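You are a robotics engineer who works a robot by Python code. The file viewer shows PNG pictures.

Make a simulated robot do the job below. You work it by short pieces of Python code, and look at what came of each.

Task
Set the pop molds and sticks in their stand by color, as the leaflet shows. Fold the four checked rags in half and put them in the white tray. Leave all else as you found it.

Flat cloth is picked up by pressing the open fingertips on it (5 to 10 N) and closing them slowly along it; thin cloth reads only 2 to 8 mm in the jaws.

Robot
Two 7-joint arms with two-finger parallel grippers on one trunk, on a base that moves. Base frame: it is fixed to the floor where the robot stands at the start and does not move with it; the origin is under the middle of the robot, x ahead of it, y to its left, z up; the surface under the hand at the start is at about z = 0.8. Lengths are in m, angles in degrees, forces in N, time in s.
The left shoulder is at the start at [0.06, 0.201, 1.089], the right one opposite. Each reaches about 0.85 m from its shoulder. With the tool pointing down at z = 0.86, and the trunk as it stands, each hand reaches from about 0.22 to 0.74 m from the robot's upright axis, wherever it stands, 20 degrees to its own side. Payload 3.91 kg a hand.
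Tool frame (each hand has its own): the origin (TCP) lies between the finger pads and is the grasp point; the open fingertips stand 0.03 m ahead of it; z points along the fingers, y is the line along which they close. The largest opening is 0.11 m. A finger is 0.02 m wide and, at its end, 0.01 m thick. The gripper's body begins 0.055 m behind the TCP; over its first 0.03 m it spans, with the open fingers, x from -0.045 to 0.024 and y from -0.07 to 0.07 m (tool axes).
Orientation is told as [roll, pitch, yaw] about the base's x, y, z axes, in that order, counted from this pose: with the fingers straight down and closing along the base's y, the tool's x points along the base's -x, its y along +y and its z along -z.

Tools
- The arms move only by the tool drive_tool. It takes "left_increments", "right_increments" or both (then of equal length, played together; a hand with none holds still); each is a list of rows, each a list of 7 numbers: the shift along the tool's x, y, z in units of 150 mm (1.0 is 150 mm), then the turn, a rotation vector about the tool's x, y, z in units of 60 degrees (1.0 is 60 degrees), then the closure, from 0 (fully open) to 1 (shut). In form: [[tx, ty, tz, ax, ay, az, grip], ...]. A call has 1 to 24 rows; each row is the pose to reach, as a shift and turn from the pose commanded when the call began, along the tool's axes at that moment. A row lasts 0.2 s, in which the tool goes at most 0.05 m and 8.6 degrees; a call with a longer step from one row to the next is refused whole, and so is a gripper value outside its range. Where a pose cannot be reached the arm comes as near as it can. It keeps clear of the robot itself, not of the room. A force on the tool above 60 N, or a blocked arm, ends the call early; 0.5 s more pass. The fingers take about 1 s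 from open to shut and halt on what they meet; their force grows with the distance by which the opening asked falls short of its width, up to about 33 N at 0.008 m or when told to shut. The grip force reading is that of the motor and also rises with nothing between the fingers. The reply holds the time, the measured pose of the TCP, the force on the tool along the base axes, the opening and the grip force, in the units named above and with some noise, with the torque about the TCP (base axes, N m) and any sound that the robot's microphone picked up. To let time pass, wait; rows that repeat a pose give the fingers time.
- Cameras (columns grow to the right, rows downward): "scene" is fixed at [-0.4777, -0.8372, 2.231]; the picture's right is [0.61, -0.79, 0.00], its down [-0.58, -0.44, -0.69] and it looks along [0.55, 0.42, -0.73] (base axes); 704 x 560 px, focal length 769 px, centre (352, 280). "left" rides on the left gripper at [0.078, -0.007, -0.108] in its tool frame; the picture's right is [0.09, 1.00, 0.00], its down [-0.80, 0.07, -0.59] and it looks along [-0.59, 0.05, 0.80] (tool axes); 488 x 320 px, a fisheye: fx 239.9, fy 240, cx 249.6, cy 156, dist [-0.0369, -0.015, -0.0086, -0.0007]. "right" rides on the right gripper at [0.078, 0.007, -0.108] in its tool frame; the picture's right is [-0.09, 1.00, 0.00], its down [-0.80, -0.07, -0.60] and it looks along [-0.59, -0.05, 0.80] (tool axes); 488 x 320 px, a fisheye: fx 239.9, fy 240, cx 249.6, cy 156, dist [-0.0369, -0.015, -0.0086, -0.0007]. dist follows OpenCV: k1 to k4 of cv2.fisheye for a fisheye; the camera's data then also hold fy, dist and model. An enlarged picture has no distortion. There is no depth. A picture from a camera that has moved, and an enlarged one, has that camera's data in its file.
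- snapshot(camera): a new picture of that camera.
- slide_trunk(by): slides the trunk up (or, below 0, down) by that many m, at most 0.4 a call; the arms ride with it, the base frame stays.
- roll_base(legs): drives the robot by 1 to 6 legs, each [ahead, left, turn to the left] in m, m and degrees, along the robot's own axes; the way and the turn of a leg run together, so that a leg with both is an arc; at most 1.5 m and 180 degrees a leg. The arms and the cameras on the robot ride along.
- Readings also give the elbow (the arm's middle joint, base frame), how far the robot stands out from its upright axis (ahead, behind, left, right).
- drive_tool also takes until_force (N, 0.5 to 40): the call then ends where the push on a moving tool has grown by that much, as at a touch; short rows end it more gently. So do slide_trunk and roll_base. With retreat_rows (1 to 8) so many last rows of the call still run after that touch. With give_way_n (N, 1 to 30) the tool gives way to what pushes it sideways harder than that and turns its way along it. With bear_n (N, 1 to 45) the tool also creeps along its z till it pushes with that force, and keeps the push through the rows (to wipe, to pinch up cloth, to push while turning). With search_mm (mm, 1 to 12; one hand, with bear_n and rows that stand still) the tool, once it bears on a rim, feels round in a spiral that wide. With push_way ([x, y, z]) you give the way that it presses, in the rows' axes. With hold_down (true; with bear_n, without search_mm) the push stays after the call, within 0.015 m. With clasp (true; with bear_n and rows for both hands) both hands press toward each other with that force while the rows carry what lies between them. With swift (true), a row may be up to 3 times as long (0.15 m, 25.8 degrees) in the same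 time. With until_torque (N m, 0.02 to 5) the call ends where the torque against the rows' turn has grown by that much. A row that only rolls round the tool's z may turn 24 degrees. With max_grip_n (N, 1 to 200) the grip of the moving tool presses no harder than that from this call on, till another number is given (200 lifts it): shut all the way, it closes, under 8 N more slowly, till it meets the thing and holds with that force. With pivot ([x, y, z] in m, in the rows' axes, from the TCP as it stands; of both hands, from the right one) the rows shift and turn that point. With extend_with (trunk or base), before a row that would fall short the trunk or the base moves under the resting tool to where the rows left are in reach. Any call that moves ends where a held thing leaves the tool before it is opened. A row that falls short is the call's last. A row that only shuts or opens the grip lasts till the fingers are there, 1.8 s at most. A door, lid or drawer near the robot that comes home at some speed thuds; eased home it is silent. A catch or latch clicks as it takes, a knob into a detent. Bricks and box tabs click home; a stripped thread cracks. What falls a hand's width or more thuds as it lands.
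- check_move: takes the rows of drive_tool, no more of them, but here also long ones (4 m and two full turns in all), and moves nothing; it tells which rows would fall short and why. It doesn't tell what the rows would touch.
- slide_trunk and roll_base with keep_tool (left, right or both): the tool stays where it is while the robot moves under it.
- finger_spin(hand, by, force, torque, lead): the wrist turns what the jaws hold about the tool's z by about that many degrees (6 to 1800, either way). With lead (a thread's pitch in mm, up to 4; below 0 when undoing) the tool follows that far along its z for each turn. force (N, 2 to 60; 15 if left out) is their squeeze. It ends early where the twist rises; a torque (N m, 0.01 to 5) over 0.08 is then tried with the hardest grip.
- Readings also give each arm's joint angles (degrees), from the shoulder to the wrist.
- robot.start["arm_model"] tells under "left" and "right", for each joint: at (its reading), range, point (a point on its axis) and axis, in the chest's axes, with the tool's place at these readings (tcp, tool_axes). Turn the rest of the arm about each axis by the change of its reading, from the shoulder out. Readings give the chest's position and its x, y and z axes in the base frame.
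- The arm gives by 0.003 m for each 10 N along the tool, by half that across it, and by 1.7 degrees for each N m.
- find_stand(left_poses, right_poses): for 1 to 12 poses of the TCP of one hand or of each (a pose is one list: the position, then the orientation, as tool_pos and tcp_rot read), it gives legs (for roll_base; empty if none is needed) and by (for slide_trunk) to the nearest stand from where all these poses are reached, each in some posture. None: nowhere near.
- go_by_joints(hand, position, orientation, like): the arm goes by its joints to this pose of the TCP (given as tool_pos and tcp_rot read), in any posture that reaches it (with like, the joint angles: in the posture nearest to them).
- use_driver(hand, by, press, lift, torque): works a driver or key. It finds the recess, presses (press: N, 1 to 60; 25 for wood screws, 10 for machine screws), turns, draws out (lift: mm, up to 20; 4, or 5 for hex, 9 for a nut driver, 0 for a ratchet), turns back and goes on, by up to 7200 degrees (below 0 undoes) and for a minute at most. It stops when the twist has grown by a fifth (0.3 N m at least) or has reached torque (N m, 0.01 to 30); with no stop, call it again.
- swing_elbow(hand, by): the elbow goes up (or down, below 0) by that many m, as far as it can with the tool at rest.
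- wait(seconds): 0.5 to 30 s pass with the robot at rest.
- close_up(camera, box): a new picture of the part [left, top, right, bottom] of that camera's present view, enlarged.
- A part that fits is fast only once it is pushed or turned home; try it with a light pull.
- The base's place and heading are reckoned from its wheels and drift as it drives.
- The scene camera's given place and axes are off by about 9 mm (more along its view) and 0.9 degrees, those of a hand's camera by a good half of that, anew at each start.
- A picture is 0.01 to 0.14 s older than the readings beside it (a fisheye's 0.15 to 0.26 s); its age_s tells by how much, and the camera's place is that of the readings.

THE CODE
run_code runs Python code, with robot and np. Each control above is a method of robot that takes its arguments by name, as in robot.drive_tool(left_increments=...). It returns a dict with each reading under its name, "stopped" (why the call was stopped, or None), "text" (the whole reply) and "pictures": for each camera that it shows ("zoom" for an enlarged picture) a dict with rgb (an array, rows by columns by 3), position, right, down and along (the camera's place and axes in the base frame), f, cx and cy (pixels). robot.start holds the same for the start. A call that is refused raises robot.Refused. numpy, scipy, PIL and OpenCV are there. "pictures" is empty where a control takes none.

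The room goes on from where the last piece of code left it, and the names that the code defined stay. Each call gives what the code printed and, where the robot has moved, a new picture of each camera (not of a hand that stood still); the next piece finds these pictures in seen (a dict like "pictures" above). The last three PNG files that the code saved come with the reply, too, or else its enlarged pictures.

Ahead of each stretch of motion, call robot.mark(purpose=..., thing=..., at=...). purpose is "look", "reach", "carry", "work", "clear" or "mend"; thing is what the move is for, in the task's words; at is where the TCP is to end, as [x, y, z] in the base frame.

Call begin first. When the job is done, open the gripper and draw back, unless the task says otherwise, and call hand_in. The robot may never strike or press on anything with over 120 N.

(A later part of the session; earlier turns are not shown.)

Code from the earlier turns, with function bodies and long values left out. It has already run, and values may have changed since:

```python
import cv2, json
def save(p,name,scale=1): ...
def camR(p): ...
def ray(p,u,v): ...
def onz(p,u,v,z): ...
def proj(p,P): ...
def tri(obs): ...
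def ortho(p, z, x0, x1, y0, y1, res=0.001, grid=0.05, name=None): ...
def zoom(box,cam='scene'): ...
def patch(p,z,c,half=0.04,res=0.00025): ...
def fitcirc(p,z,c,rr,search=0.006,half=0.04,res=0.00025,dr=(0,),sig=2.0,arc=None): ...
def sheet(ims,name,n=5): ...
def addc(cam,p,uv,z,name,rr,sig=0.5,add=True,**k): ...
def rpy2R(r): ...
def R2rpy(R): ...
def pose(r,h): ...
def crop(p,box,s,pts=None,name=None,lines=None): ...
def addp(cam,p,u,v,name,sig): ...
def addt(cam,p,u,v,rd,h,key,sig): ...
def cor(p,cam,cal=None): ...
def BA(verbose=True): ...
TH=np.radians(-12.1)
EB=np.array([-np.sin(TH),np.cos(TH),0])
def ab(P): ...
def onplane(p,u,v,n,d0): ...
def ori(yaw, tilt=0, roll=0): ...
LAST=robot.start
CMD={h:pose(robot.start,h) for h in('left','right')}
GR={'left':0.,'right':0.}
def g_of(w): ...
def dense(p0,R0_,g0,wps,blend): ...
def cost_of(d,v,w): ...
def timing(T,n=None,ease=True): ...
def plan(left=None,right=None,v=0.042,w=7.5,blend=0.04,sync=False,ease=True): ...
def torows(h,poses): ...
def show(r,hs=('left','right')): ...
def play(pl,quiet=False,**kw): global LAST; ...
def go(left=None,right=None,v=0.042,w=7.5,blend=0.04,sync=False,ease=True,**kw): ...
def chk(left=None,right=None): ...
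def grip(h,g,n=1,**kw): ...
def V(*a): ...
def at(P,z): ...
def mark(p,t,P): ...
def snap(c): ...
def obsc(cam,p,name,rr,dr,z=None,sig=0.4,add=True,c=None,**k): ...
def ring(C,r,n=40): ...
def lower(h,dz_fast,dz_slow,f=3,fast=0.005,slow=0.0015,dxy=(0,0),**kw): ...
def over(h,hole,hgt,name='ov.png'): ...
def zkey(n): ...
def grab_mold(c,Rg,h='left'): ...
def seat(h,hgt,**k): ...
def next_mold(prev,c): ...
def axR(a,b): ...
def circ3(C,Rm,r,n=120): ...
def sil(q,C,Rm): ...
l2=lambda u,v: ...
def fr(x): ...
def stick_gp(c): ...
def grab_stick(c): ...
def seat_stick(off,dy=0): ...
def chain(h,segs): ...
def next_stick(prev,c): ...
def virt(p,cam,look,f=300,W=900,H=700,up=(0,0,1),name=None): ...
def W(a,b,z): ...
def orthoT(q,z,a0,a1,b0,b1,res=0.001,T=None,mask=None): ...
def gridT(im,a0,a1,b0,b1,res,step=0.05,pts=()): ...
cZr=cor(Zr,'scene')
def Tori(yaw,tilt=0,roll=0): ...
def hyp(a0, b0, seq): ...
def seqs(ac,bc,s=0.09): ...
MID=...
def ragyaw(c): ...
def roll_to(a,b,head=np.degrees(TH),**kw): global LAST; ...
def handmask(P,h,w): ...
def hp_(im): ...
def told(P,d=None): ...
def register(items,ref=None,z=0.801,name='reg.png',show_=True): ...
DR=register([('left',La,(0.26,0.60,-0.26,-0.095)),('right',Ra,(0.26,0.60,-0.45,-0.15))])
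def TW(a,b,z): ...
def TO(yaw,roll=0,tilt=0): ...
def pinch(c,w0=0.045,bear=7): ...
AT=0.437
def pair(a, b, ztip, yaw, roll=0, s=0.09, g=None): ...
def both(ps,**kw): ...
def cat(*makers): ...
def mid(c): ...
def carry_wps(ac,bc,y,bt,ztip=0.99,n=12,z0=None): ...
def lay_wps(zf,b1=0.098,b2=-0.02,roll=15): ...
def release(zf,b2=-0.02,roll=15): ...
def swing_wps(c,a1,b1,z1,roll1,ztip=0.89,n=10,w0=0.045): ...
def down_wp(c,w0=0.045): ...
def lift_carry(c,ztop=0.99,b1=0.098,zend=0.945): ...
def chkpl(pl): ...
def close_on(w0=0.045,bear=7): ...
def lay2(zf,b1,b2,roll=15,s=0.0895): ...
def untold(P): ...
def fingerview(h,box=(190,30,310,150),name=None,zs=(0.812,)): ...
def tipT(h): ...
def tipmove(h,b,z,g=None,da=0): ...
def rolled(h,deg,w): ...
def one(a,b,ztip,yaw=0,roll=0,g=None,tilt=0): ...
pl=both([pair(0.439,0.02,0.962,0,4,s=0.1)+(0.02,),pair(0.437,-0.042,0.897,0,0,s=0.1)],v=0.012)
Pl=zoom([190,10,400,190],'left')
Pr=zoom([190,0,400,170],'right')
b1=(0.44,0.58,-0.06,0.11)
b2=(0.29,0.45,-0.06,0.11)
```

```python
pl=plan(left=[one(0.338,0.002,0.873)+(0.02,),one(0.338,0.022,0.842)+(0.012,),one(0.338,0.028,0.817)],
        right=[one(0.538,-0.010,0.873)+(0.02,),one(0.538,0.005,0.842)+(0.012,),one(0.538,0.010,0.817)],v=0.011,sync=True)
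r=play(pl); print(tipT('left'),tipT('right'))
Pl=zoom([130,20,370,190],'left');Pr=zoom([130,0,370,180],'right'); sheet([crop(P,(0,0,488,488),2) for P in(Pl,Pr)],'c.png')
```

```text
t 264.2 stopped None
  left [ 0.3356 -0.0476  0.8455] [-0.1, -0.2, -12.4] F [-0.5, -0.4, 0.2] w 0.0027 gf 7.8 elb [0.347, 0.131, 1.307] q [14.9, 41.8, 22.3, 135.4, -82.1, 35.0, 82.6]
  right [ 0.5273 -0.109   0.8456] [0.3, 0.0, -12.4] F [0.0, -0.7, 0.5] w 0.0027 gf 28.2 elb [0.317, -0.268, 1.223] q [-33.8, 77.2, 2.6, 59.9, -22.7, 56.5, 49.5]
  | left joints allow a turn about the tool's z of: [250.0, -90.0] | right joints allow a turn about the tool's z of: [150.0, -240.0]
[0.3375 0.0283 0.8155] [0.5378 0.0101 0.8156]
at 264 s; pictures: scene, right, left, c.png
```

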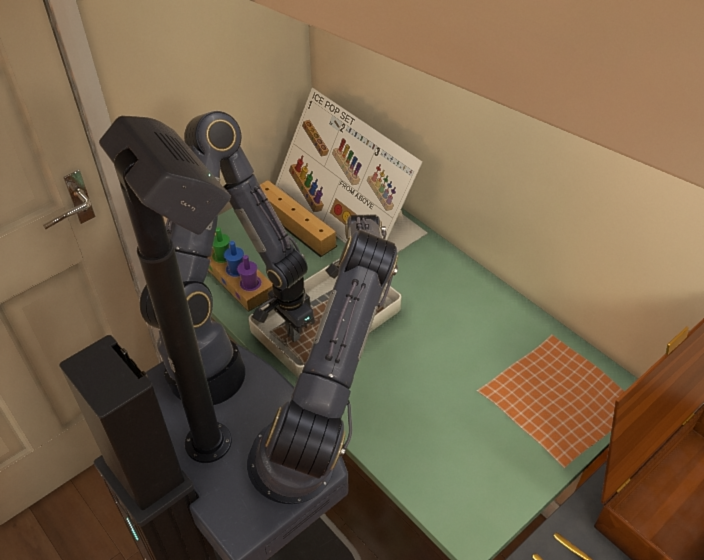

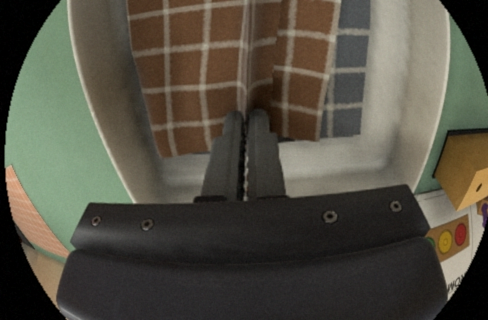

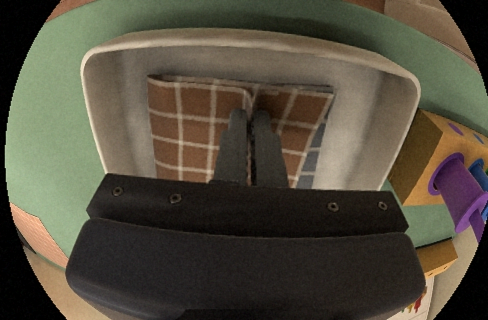

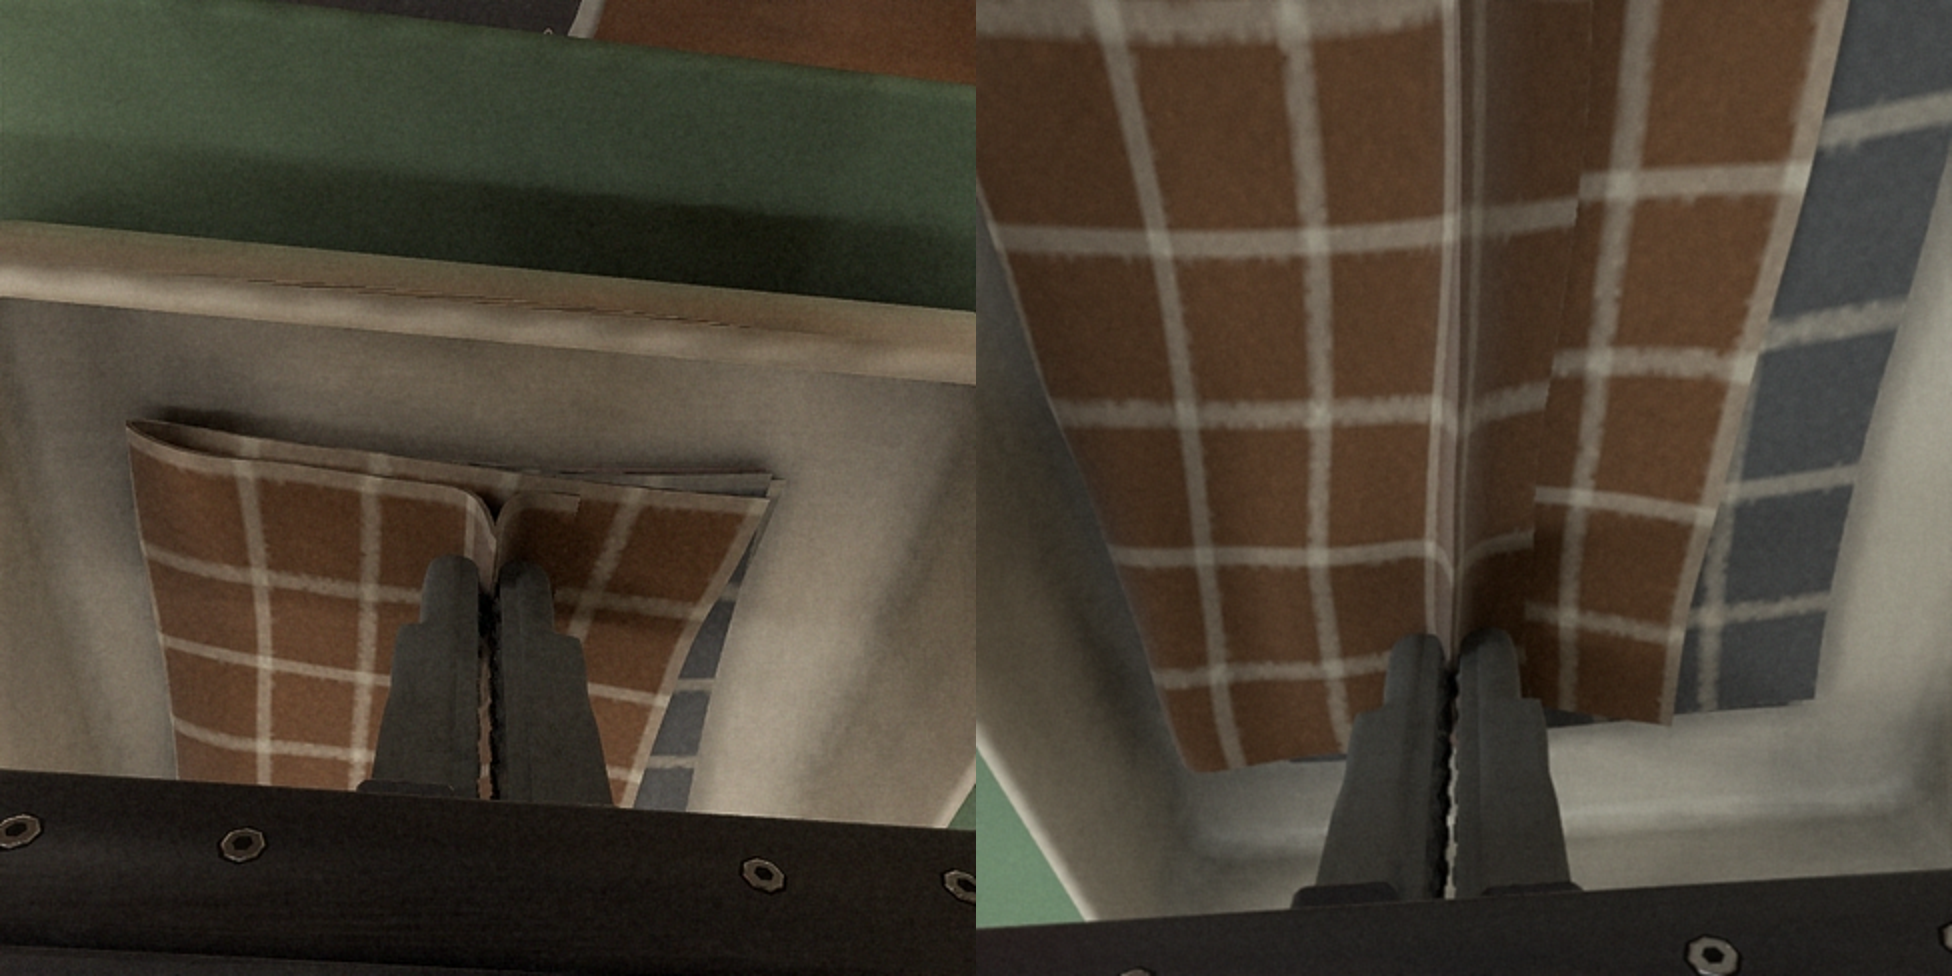

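```python
r=play({h:[(*CMD[h],1.0)]*5 for h in('left','right')},bear_n=2.5); print(tipT('left'),tipT('right'))
seq=[(0.001,0.015),(0.005,0.015),(0.008,0.025),(0.012,0.025),(0.014,0.035),(0.0165,0.035),(0.0165,0.035)]
r=play({h:[(CMD[h][0]+EB*d,CMD[h][1],g_of(w)) for d,w in seq] for h in('left','right')},bear_n=2.5); print(tipT('left'),tipT('right'))
Pl=zoom([130,20,370,190],'left');Pr=zoom([130,0,370,180],'right'); sheet([crop(P,(0,0,488,488),2) for P in(Pl,Pr)],'c.png')
```

```text
t 265.7 stopped None
  left [ 0.3358 -0.0482  0.8432] [-0.1, -0.2, -12.5] F [-0.5, 0.0, 1.3] w 0.0027 gf 8.1 elb [0.349, 0.13, 1.305] q [14.7, 42.3, 22.0, 135.2, -82.8, 34.9, 83.3]
  right [ 0.5275 -0.1089  0.8442] [0.3, 0.0, -12.4] F [-0.2, -0.7, 2.3] w 0.0027 gf 28.2 elb [0.317, -0.268, 1.221] q [-33.8, 77.5, 2.6, 59.7, -22.7, 56.5, 49.4]
  | left joints allow a turn about the tool's z of: [250.0, -90.0] | right joints allow a turn about the tool's z of: [150.0, -240.0]
[0.3378 0.0278 0.8132] [0.538  0.0102 0.8142]
t 267.4 stopped None
  left [ 0.3393 -0.0316  0.8428] [-0.4, 0.0, -12.5] F [-0.6, -1.0, 2.1] w 0.0346 gf 0.1 elb [0.341, 0.143, 1.308] q [17.7, 40.6, 21.0, 135.5, -82.3, 33.6, 78.9]
  right [ 0.5307 -0.0923  0.8432] [0.2, 0.0, -12.4] F [0.0, -1.2, 1.6] w 0.0353 gf 0.1 elb [0.317, -0.256, 1.212] q [-35.1, 79.6, 2.8, 56.0, -22.3, 58.3, 50.0]
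  | left joints allow a turn about the tool's z of: [250.0, -240.0] | right joints allow a turn about the tool's z of: [150.0, -240.0]
[0.3375 0.0446 0.8128] [0.5375 0.0271 0.8132]
at 267 s; pictures: scene, right, left, c.png
```

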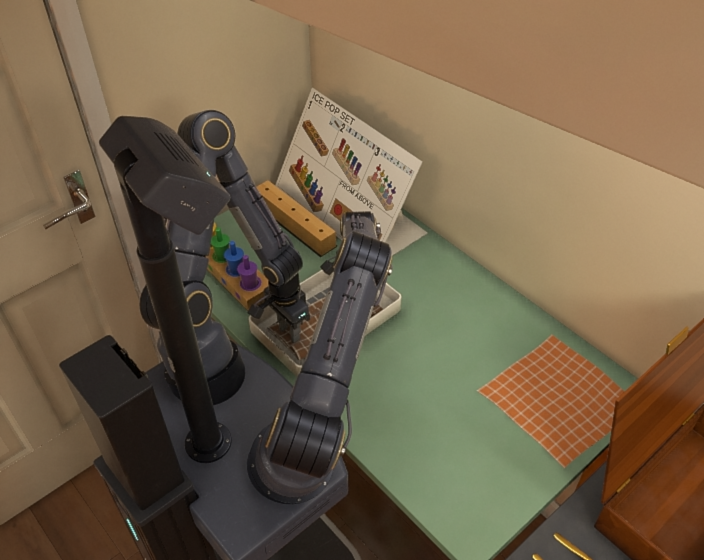

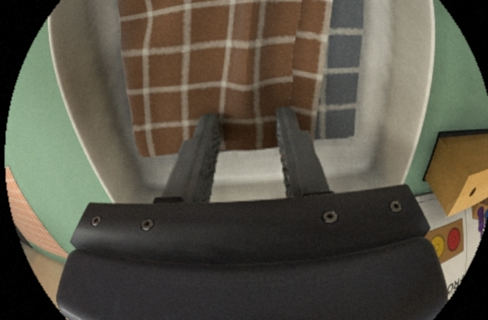

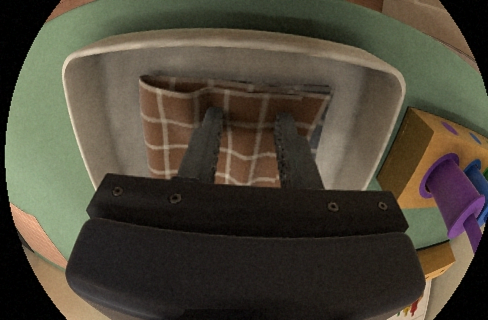

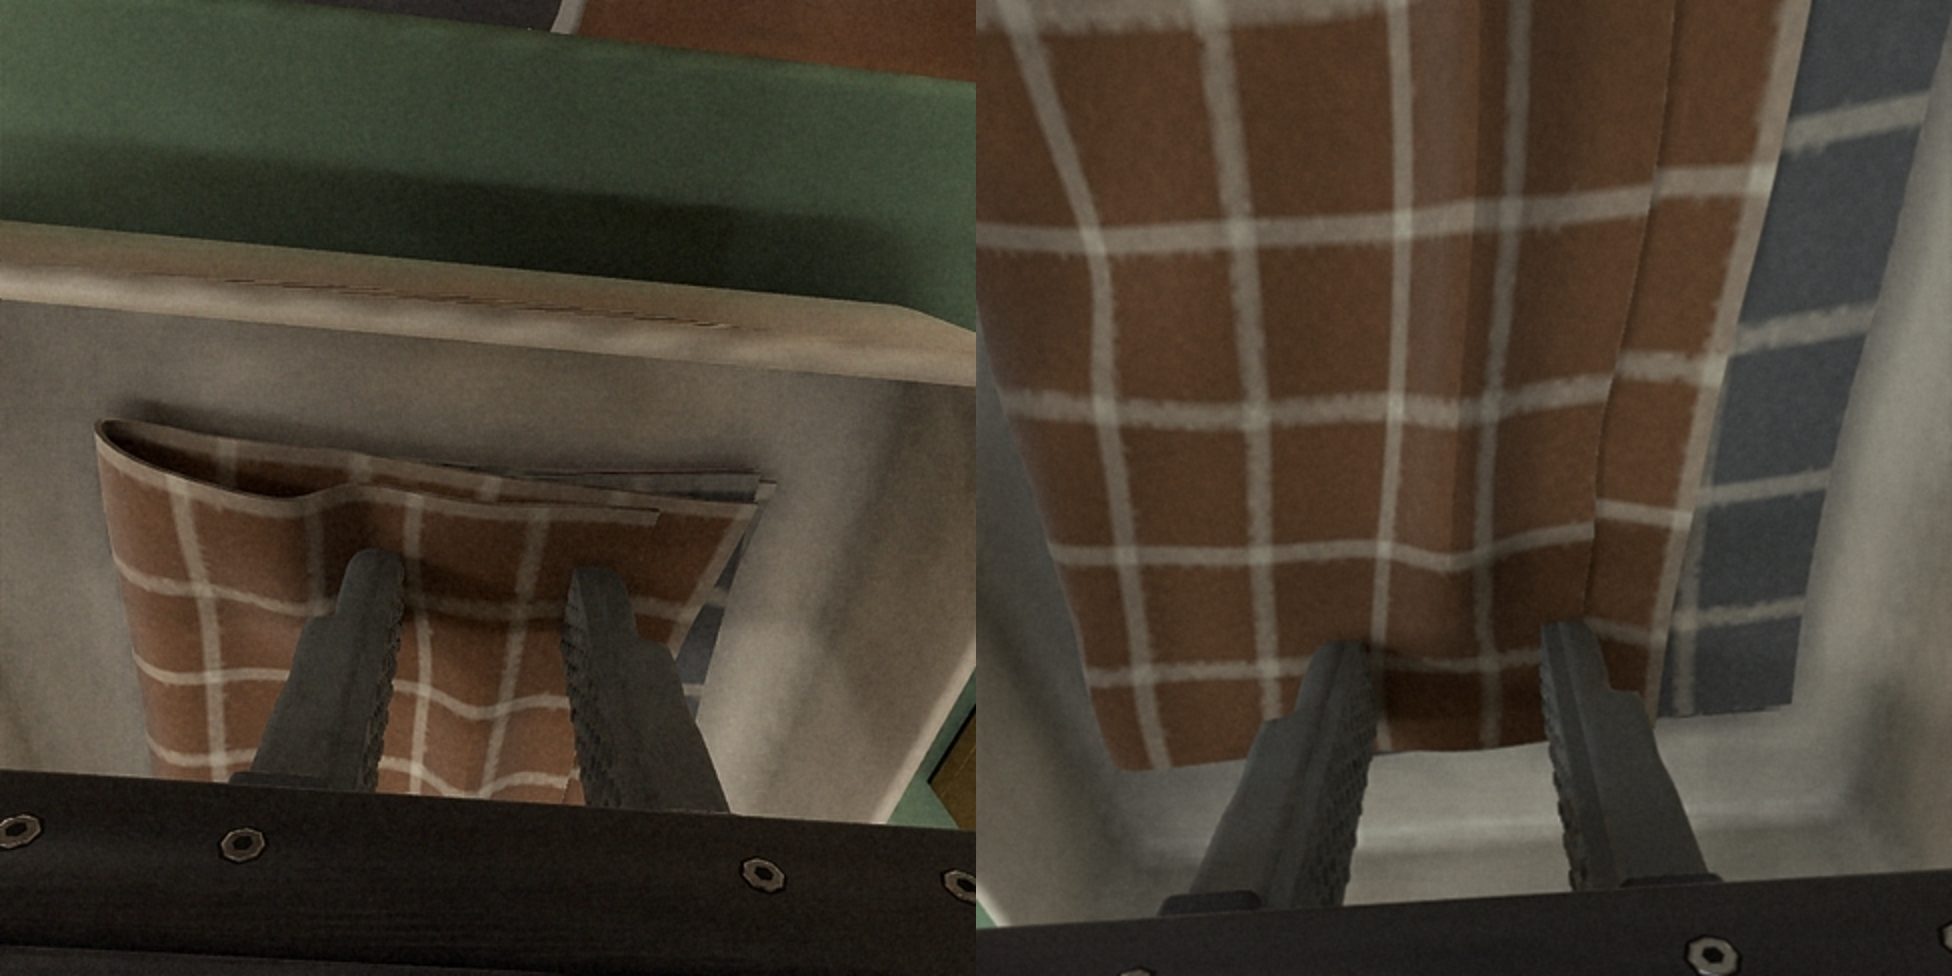

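```python
b1=(0.44,0.58,-0.06,0.12); b2=(0.29,0.43,-0.06,0.12)
Pl2=zoom([230,40,390,190],'left');Pr2=zoom([240,0,390,160],'right')
sheet([gridT(orthoT(cor(P,h),0.812,*bx,res=0.00025,T=told),*bx,0.00025,step=0.02) for P,h,bx in((Pl,'left',b2),(Pr,'right',b1),(Pl2,'left',b2),(Pr2,'right',b1))],'t.png',2)
```

```text
at 267 s; pictures: t.png
```

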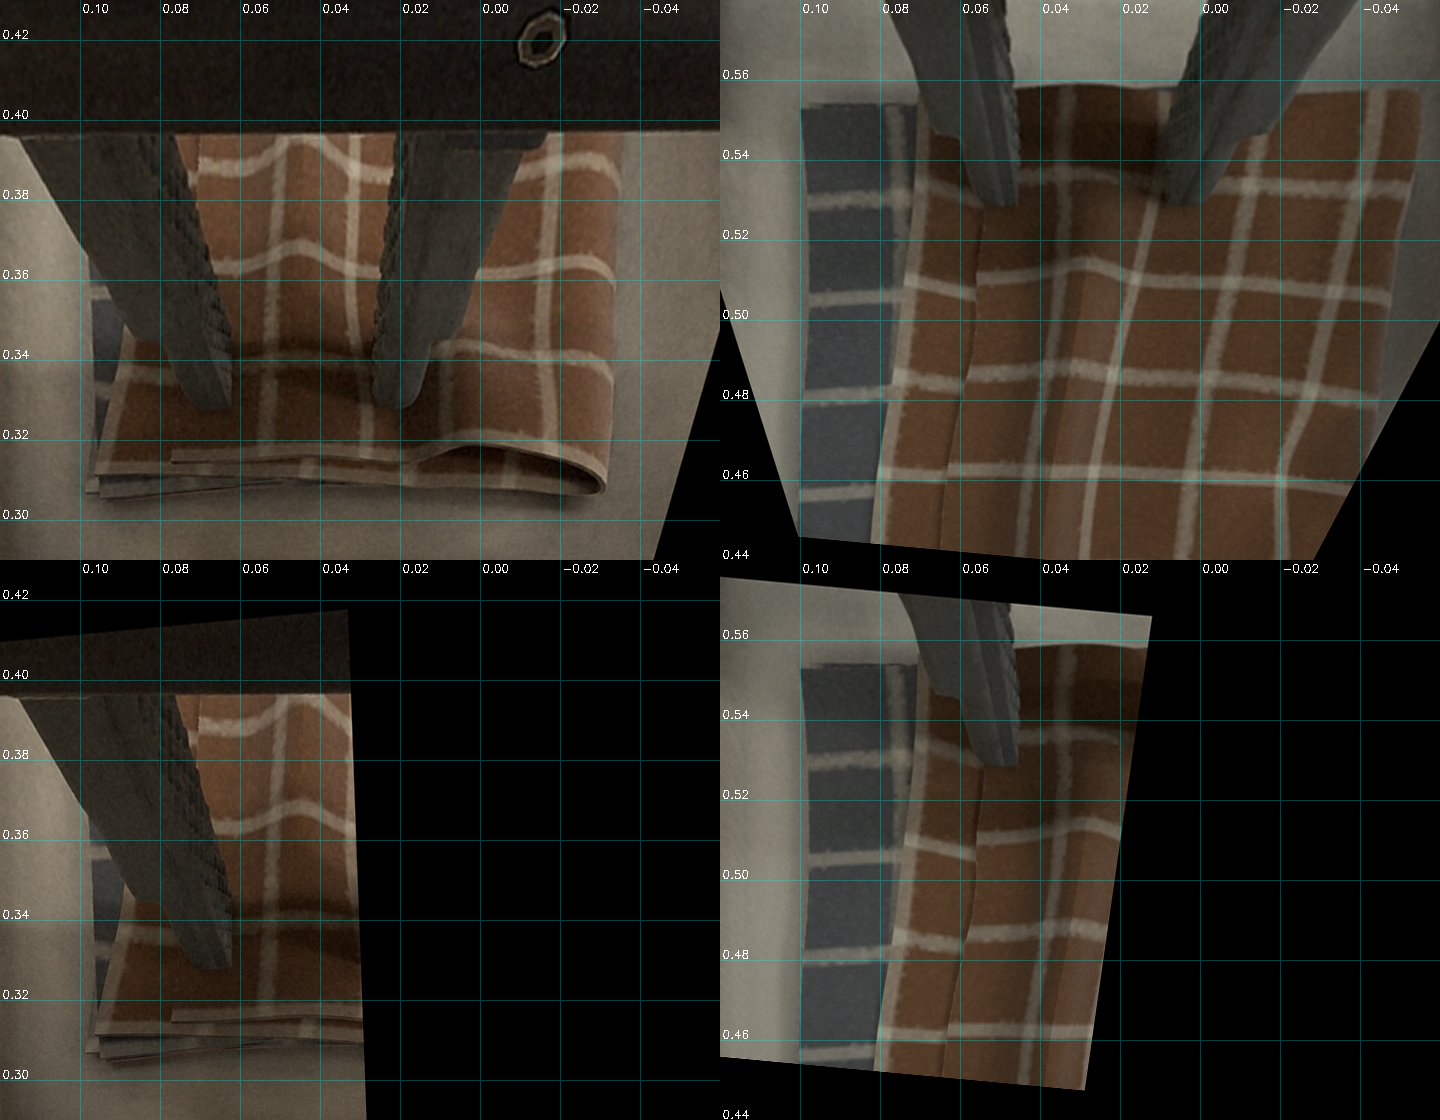

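```python
z=zoom([240,250,410,385]); save(z,'z1.png')
L=snap('left'); R_=snap('right')
save(L,'l.png',2); save(R_,'r.png',2)
print(tipT('left'),tipT('right'),CMD,GR)
```

```text
[0.3375 0.0446 0.8128] [0.5375 0.0271 0.8132] {'left': (array([ 0.3393, -0.0316,  0.8428]), array([[-0.9763,  0.2164, -0.0015],
       [ 0.2164,  0.9763, -0.0068],
       [ 0.    , -0.007 , -1.    ]])), 'right': (array([ 0.5307, -0.0923,  0.8432]), array([[-0.9767,  0.2147,  0.0007],
       [ 0.2147,  0.9767,  0.0034],
       [-0.    ,  0.0035, -1.    ]]))} {'left': 0.6818181818181818, 'right': 0.6818181818181818}
at 267 s; pictures: z1.png, l.png, r.png
```

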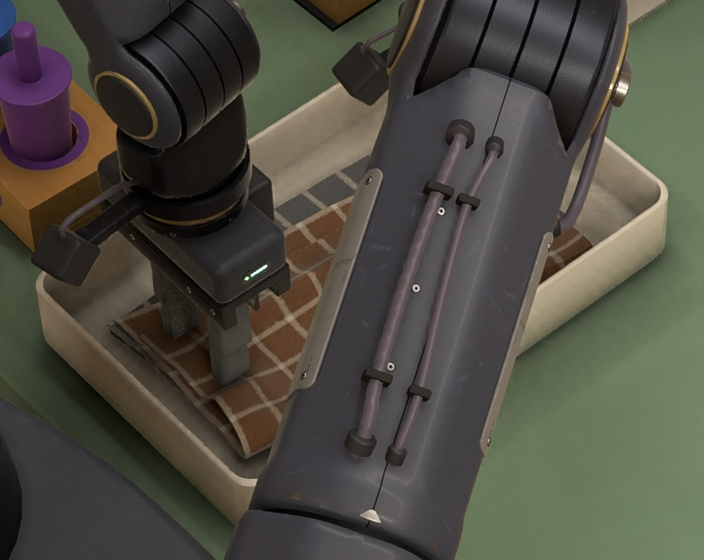

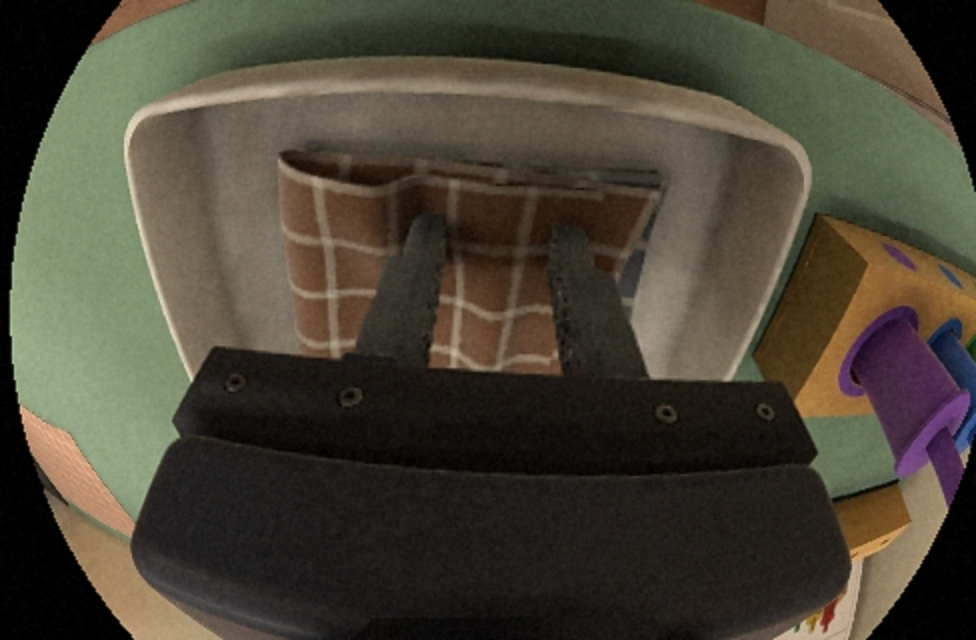

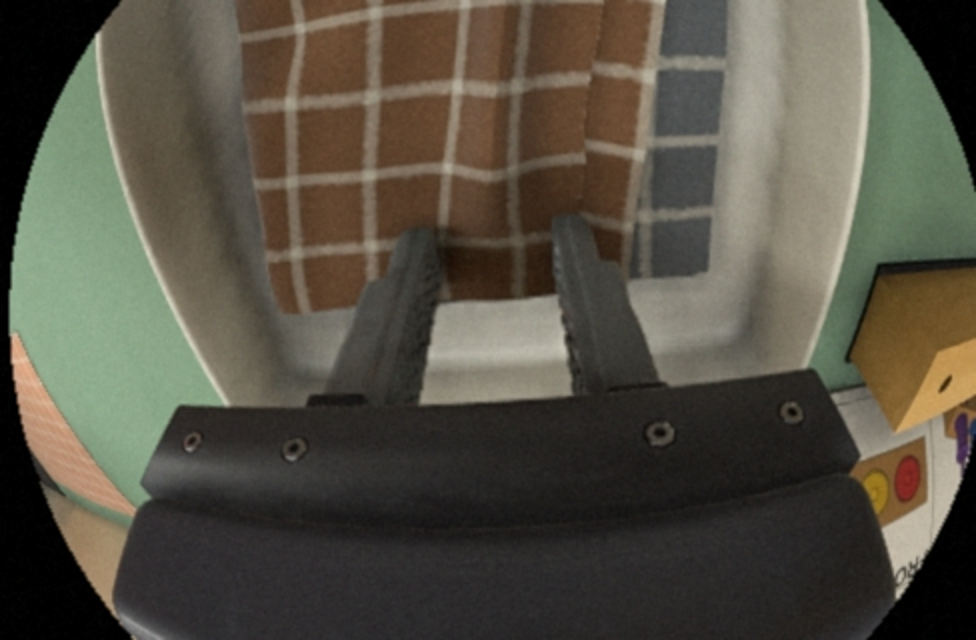

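```python
S=snap('scene'); save(S,'s.png',1.5)
print(MID, DR)
print({k:v for k,v in LAST.items() if k not in('pictures','text')})
```

```text
{'pink': ((0.404, -0.123), (0.3935, -0.303)), 'gray': ((0.677, -0.12), (0.68, -0.3)), 'brown': ((0.394, -0.395), (0.394, -0.575)), 'orange': ((0.682, -0.395), (0.675, -0.575))} [-0.0012 -0.0054 -0.007 ]
{'stopped': None, 'clock': 267.4, 'left_tool_pos': [0.3393, -0.0316, 0.8428], 'left_tcp_rot': [-0.4, 0.0, -12.5], 'left_force': [-0.6, -1.0, 2.1], 'left_torque': [0.04, -0.01, 0.01], 'left_gripper_width': 0.0346, 'left_gripper_force': 0.1, 'left_joint angles': [17.7, 40.6, 21.0, 135.5, -82.3, 33.6, 78.9], 'left_elbow': [0.341, 0.143, 1.308], 'right_tool_pos': [0.5307, -0.0923, 0.8432], 'right_tcp_rot': [0.2, 0.0, -12.4], 'right_force': [0.0, -1.2, 1.6], 'right_torque': [0.09, 0.0, 0.01], 'right_gripper_width': 0.0353, 'right_gripper_force': 0.1, 'right_joint angles': [-35.1, 79.6, 2.8, 56.0, -22.3, 58.3, 50.0], 'right_elbow': [0.317, -0.256, 1.212], "left joints allow a turn about the tool's z of": [250.0, -240.0], "right joints allow a turn about the tool's z of": [150.0, -240.0], 'trunk travel left (down, up)': [-0.534, 0.056], 'robot x, y, heading': [-0.0009, -0.1434, -12.6], 'stands out': [0.56, 0.29, 0.43, 0.3], 'chest position': [0.0046, -0.1426, 1.0895], 'chest axes': [[0.9766, -0.215, -0.002], [0.215, 0.9766, -0.001], [0.0021, 0.0005, 1.0]], 'bad': False}
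at 267 s; pictures: s.png
```

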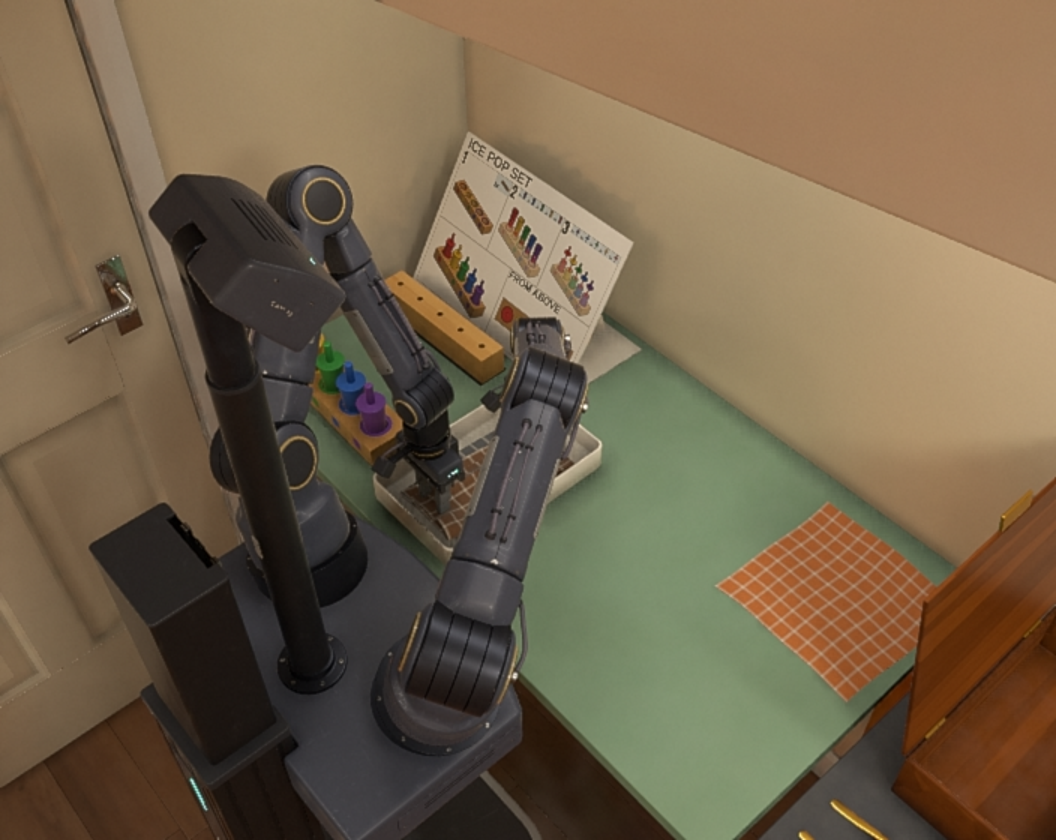

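```python
zz=zoom([130,290,400,560]); save(zz,'z1.png')
cz=cor(zz,'scene')
for zt in (0.87,):
    im=orthoT(cz,zt,-0.2,0.45,-0.55,0.25,res=0.001)
    save(gridT(im,-0.2,0.45,-0.55,0.25,0.001),'o.png')
```

```text
at 267 s; pictures: z1.png, o.png
```

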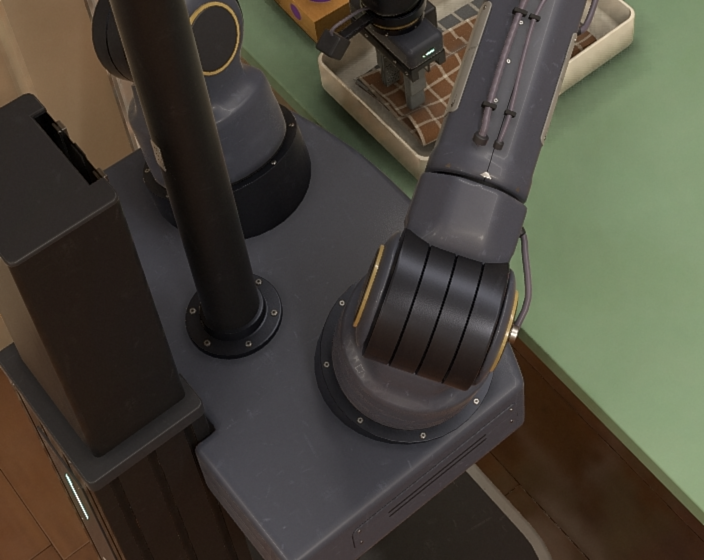

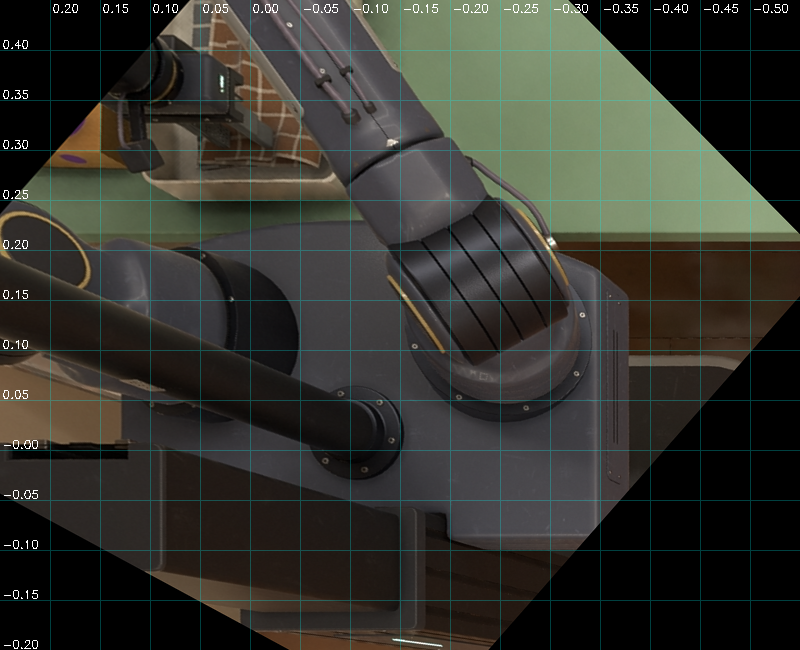

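```python
def up_(dz,g=None): return [(CMD[h][0]+V(0,0,dz),CMD[h][1],g) for h in('left','right')]
u1=up_(0.02)
def sw():
    ps=[]
    for f in np.linspace(0,1,11)[1:]:
        ps.append(pair(AT+(0.61-AT)*f,0.036+(-0.13-0.036)*f,0.89+0.01*f,-78*f,g=g_of(0.035+0.01*min(1,f*3)))+(0.02,))
    return ps
pl=cat(lambda:plan(left=[u1[0]],right=[u1[1]],v=0.012,sync=True,ease=False),
       lambda:both([pair(AT,0.036,0.885,0)+(0.03,)]+sw(),v=0.035,w=7))
if chkpl(pl):
    mark('clear','brown rag',pl['left'][-1][0])
    r=play(pl)
    z=zoom([240,250,410,385]); save(z,'z1.png')
```

```text
17 rows: every row is in reach
t 271.2 stopped None
  left [ 0.5669 -0.1722  0.9298] [0.2, 0.4, -90.5] F [-0.5, -0.3, 0.1] w 0.0445 gf 0.1 elb [0.41, 0.082, 1.229] q [10.3, 60.5, 42.6, 77.2, -59.8, 73.0, -31.3]
  right [ 0.5669 -0.3518  0.9287] [0.3, 0.1, -90.4] F [-0.2, -0.7, -0.1] w 0.0452 gf 0.0 elb [0.291, -0.37, 1.288] q [-21.5, 59.5, -15.9, 65.4, -6.8, 60.4, 94.3]
  | left joints allow a turn about the tool's z of: [140.0, -270.0] | right joints allow a turn about the tool's z of: [100.0, -290.0]
at 271 s; pictures: scene, right, left, z1.png
```

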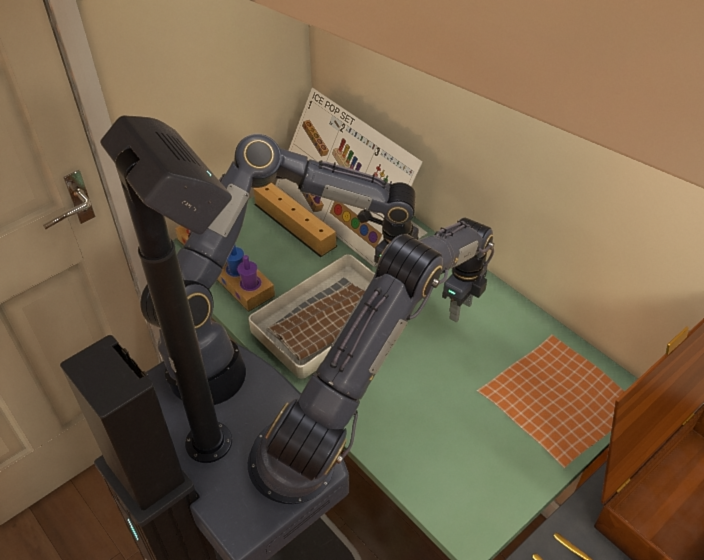

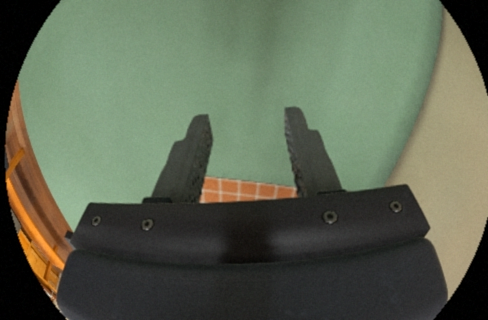

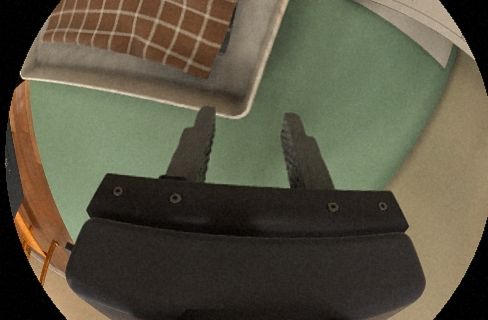

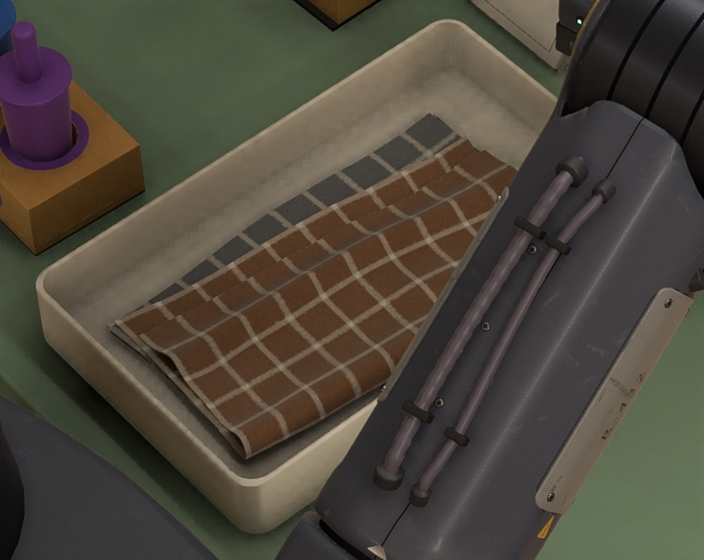

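```python
cz=cor(z,'scene')
box=(0.27,0.61,-0.08,0.14)
im=orthoT(cz,0.813,*box,res=0.0004)
im=cv2.convertScaleAbs(im,alpha=1.6,beta=0)
L=snap('left'); cl=cor(L,'left')
im2=orthoT(cl,0.813,*box,res=0.0004,T=told); im2=cv2.convertScaleAbs(im2,alpha=1.6,beta=0)
save(np.hstack([gridT(im,*box,0.0004,step=0.02),gridT(im2,*box,0.0004,step=0.02)]),'o.png')
z2=zoom([255,300,325,365]); save(cv2.convertScaleAbs(z2['rgb'],alpha=1.7),'z2.png')
```

```text
at 271 s; pictures: o.png, z2.png
```

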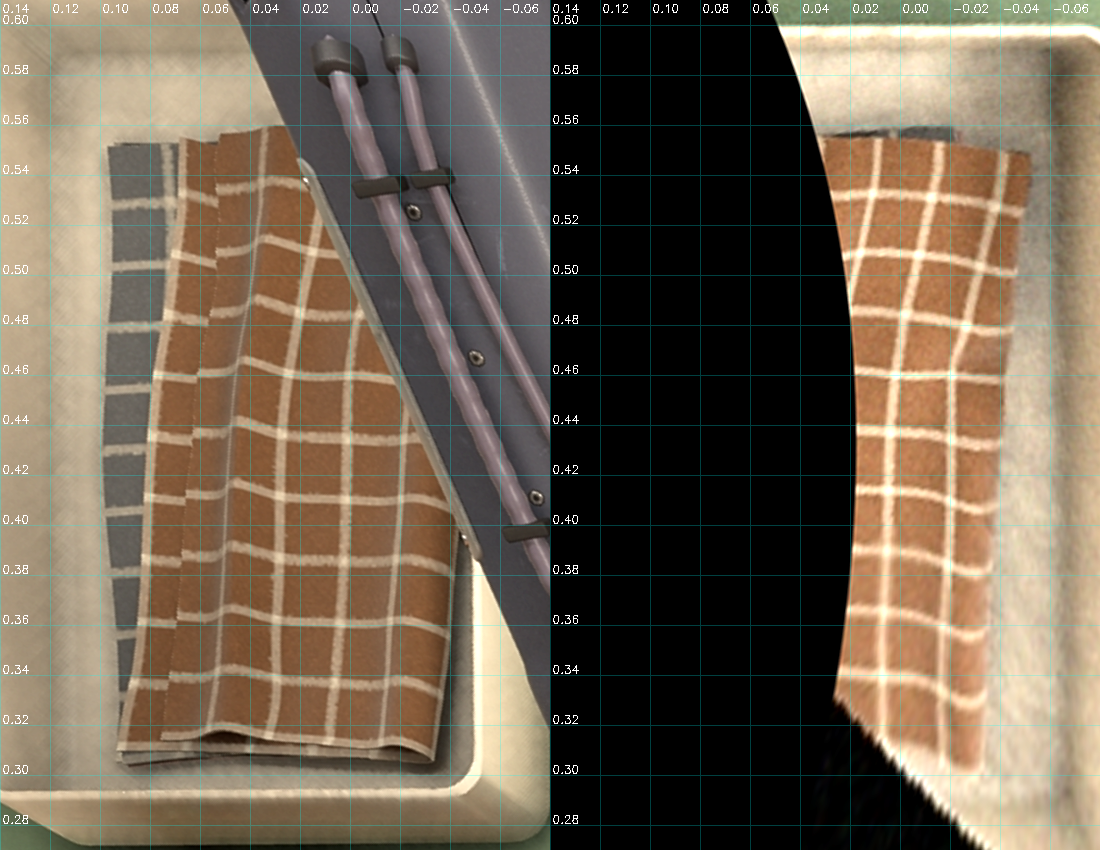

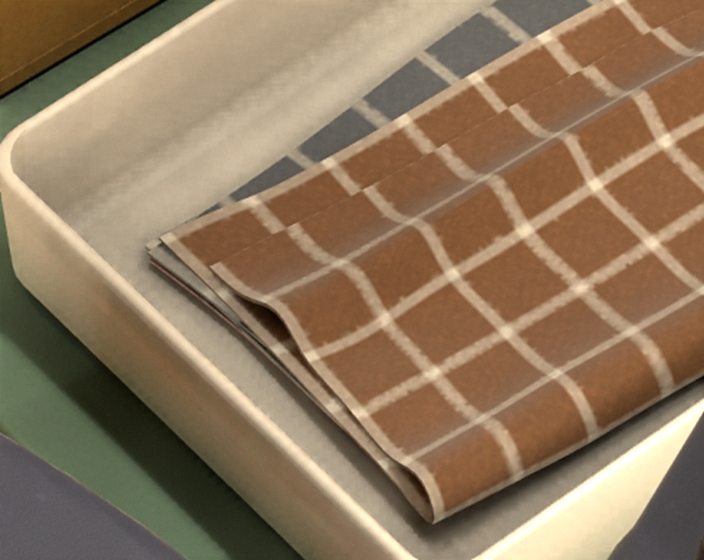

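```python
mark('reach','orange rag',TW(0.62,-0.395,0.93))
r=roll_to(0.05,-0.29,head=np.degrees(TH)-12)
print(tipT('left'),tipT('right'))
```

```text
t 272.9 stopped None
  left [ 0.5401 -0.4369  0.9294] [0.3, 0.4, -101.9] F [-0.4, -0.2, 0.0] w 0.0445 gf 0.1 elb [0.436, -0.156, 1.228] q [10.2, 60.5, 42.5, 77.1, -59.9, 72.9, -31.2]
  right [ 0.5041 -0.613   0.9288] [0.1, 0.3, -101.8] F [0.0, -0.6, -0.4] w 0.0452 gf 0.0 elb [0.23, -0.576, 1.287] q [-21.3, 59.5, -15.7, 65.2, -6.7, 60.6, 94.1]
base [ 0.0523 -0.2918] -24.0 leg [ 0.037  -0.1464]
[ 0.6214 -0.3072  0.8994] [ 0.6243 -0.487   0.8988]
at 273 s; pictures: scene, right, left
```

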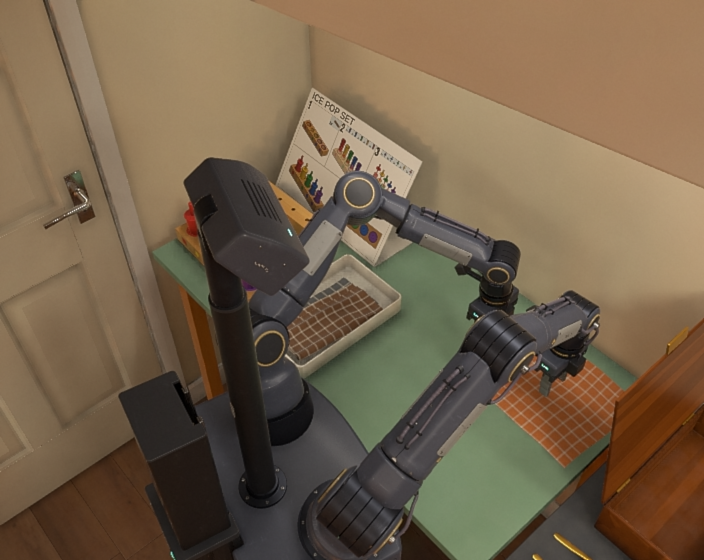

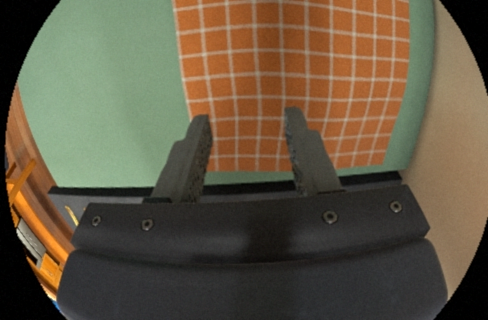

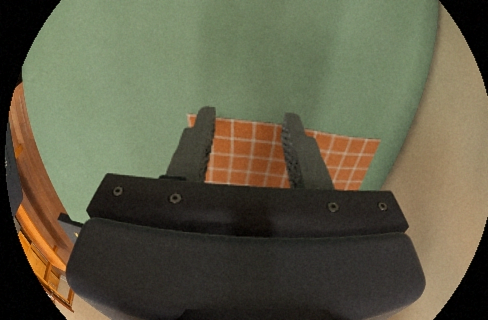

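```python
L=snap('left'); R_=snap('right')
DR_S1=DR.copy()
box=(0.53,0.83,-0.63,-0.34)
d=register([('left',L,box),('right',R_,box)],show_=False)
DR=d
ims=[]
box2=(0.52,0.84,-0.65,-0.33)
for q,T in((cZr,None),(cor(R_,'right'),told),(cor(L,'left'),told)):
    ims.append(gridT(orthoT(q,0.801,*box2,res=0.0007,T=T),*box2,0.0007,step=0.05,pts=MID['orange']))
save(np.hstack(ims),'o.png')
```

```text
drift mm [-1.521  -8.3241] deg -0.32394972023941204 corr 0.7484503984451294
at 273 s; pictures: o.png
```

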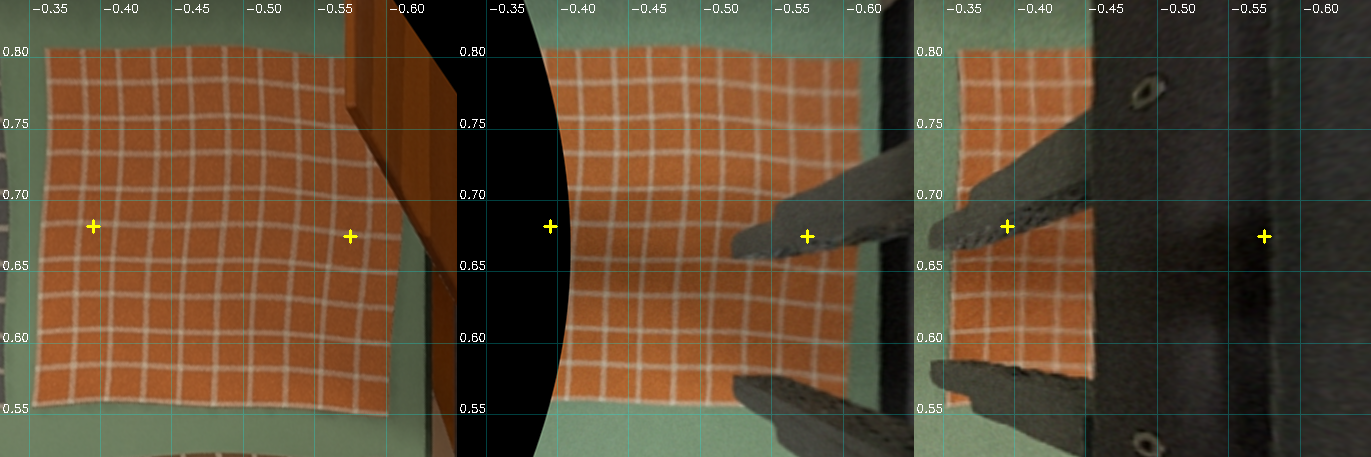

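```python
MID['orange']=((0.6825,-0.392),(0.6755,-0.572))
ac,bc=mid('orange'); y=ragyaw('orange'); print(ac,bc,y)
pl=both([pair(ac,bc,0.85,y,g=g_of(0.045))+(0.025,),pair(ac,bc,0.82,y,g=g_of(0.045))],v=0.025,w=6)
if chkpl(pl):
    mark('reach','orange rag',pair(ac,bc,0.803,y)[1][0])
    r=play(pl)
    print(tipT('left'),tipT('right'), ab(untold(np.array(r['right_elbow']))))
```

```text
0.679 -0.482 -92.22704696741357
8 rows: every row is in reach
t 274.8 stopped None
  left [ 0.5813 -0.5354  0.8497] [-0.1, 0.0, -104.6] F [-0.4, 0.0, 0.3] w 0.0445 gf 0.1 elb [0.435, -0.269, 1.1381] q [-2.5, 82.3, 38.3, 44.2, -61.0, 74.9, -43.0]
  right [ 0.5359 -0.7096  0.8504] [0.1, 0.0, -104.4] F [-0.1, -0.1, -0.2] w 0.0452 gf 0.2 elb [0.265, -0.622, 1.193] q [-8.3, 74.1, -15.8, 43.7, -5.4, 64.0, 86.7]
  | left joints allow a turn about the tool's z of: [130.0, -220.0] | right joints allow a turn about the tool's z of: [90.0, -270.0]
[ 0.6829 -0.392   0.8197] [ 0.6761 -0.5719  0.8204] [ 0.3927 -0.5446  1.193 ]
at 275 s; pictures: scene, right, left
```

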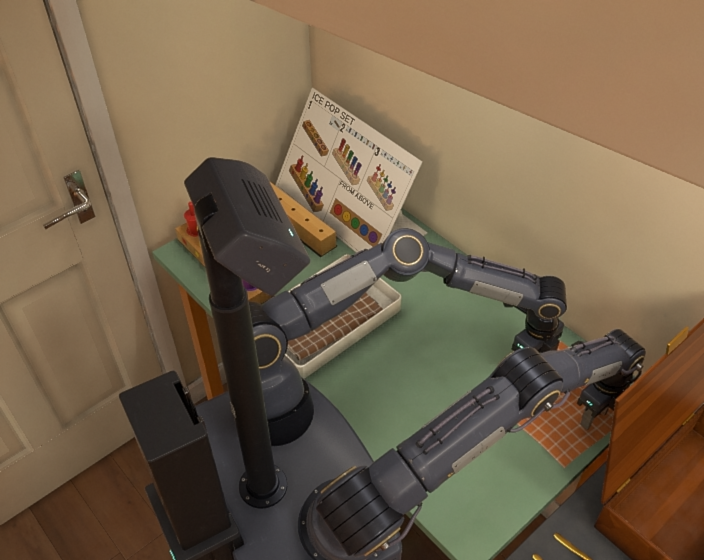

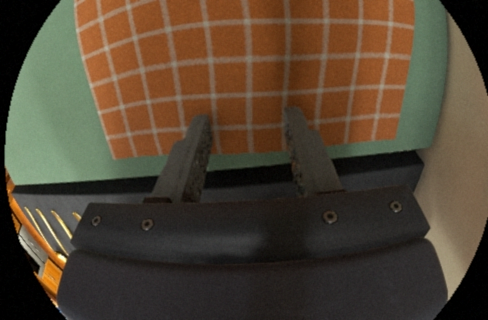

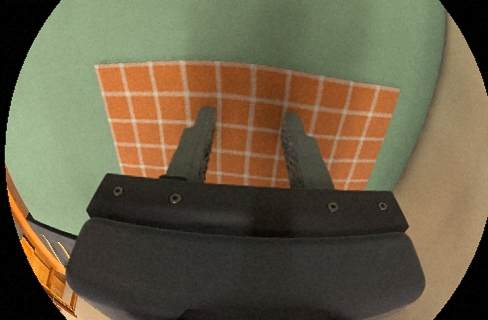

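```python
r=play(both([down_wp('orange')],v=0.006,ease=False),quiet=True)
mark('work','orange rag',pair(ac,bc,0.802,y)[1][0])
r=close_on()
print(tipT('left'),tipT('right'))
```

```text
t 279.1 stopped None
  left [ 0.5814 -0.5353  0.8313] [0.4, 0.0, -104.4] F [0.5, -1.0, 8.6] w 0.0023 gf 33.1 elb [0.435, -0.271, 1.129] q [-2.3, 83.9, 37.2, 43.9, -61.3, 72.8, -42.8]
  right [ 0.5357 -0.7094  0.8316] [0.0, -0.1, -104.8] F [-0.1, 0.0, 4.8] w 0.0023 gf 24.6 elb [0.2689, -0.623, 1.18] q [-7.7, 76.3, -15.9, 42.6, -5.3, 62.8, 87.1]
  | left joints allow a turn about the tool's z of: [130.0, -230.0] | right joints allow a turn about the tool's z of: [90.0, -270.0]
[ 0.6832 -0.3919  0.8013] [ 0.6758 -0.5718  0.8016]
at 279 s; pictures: scene, right, left
```

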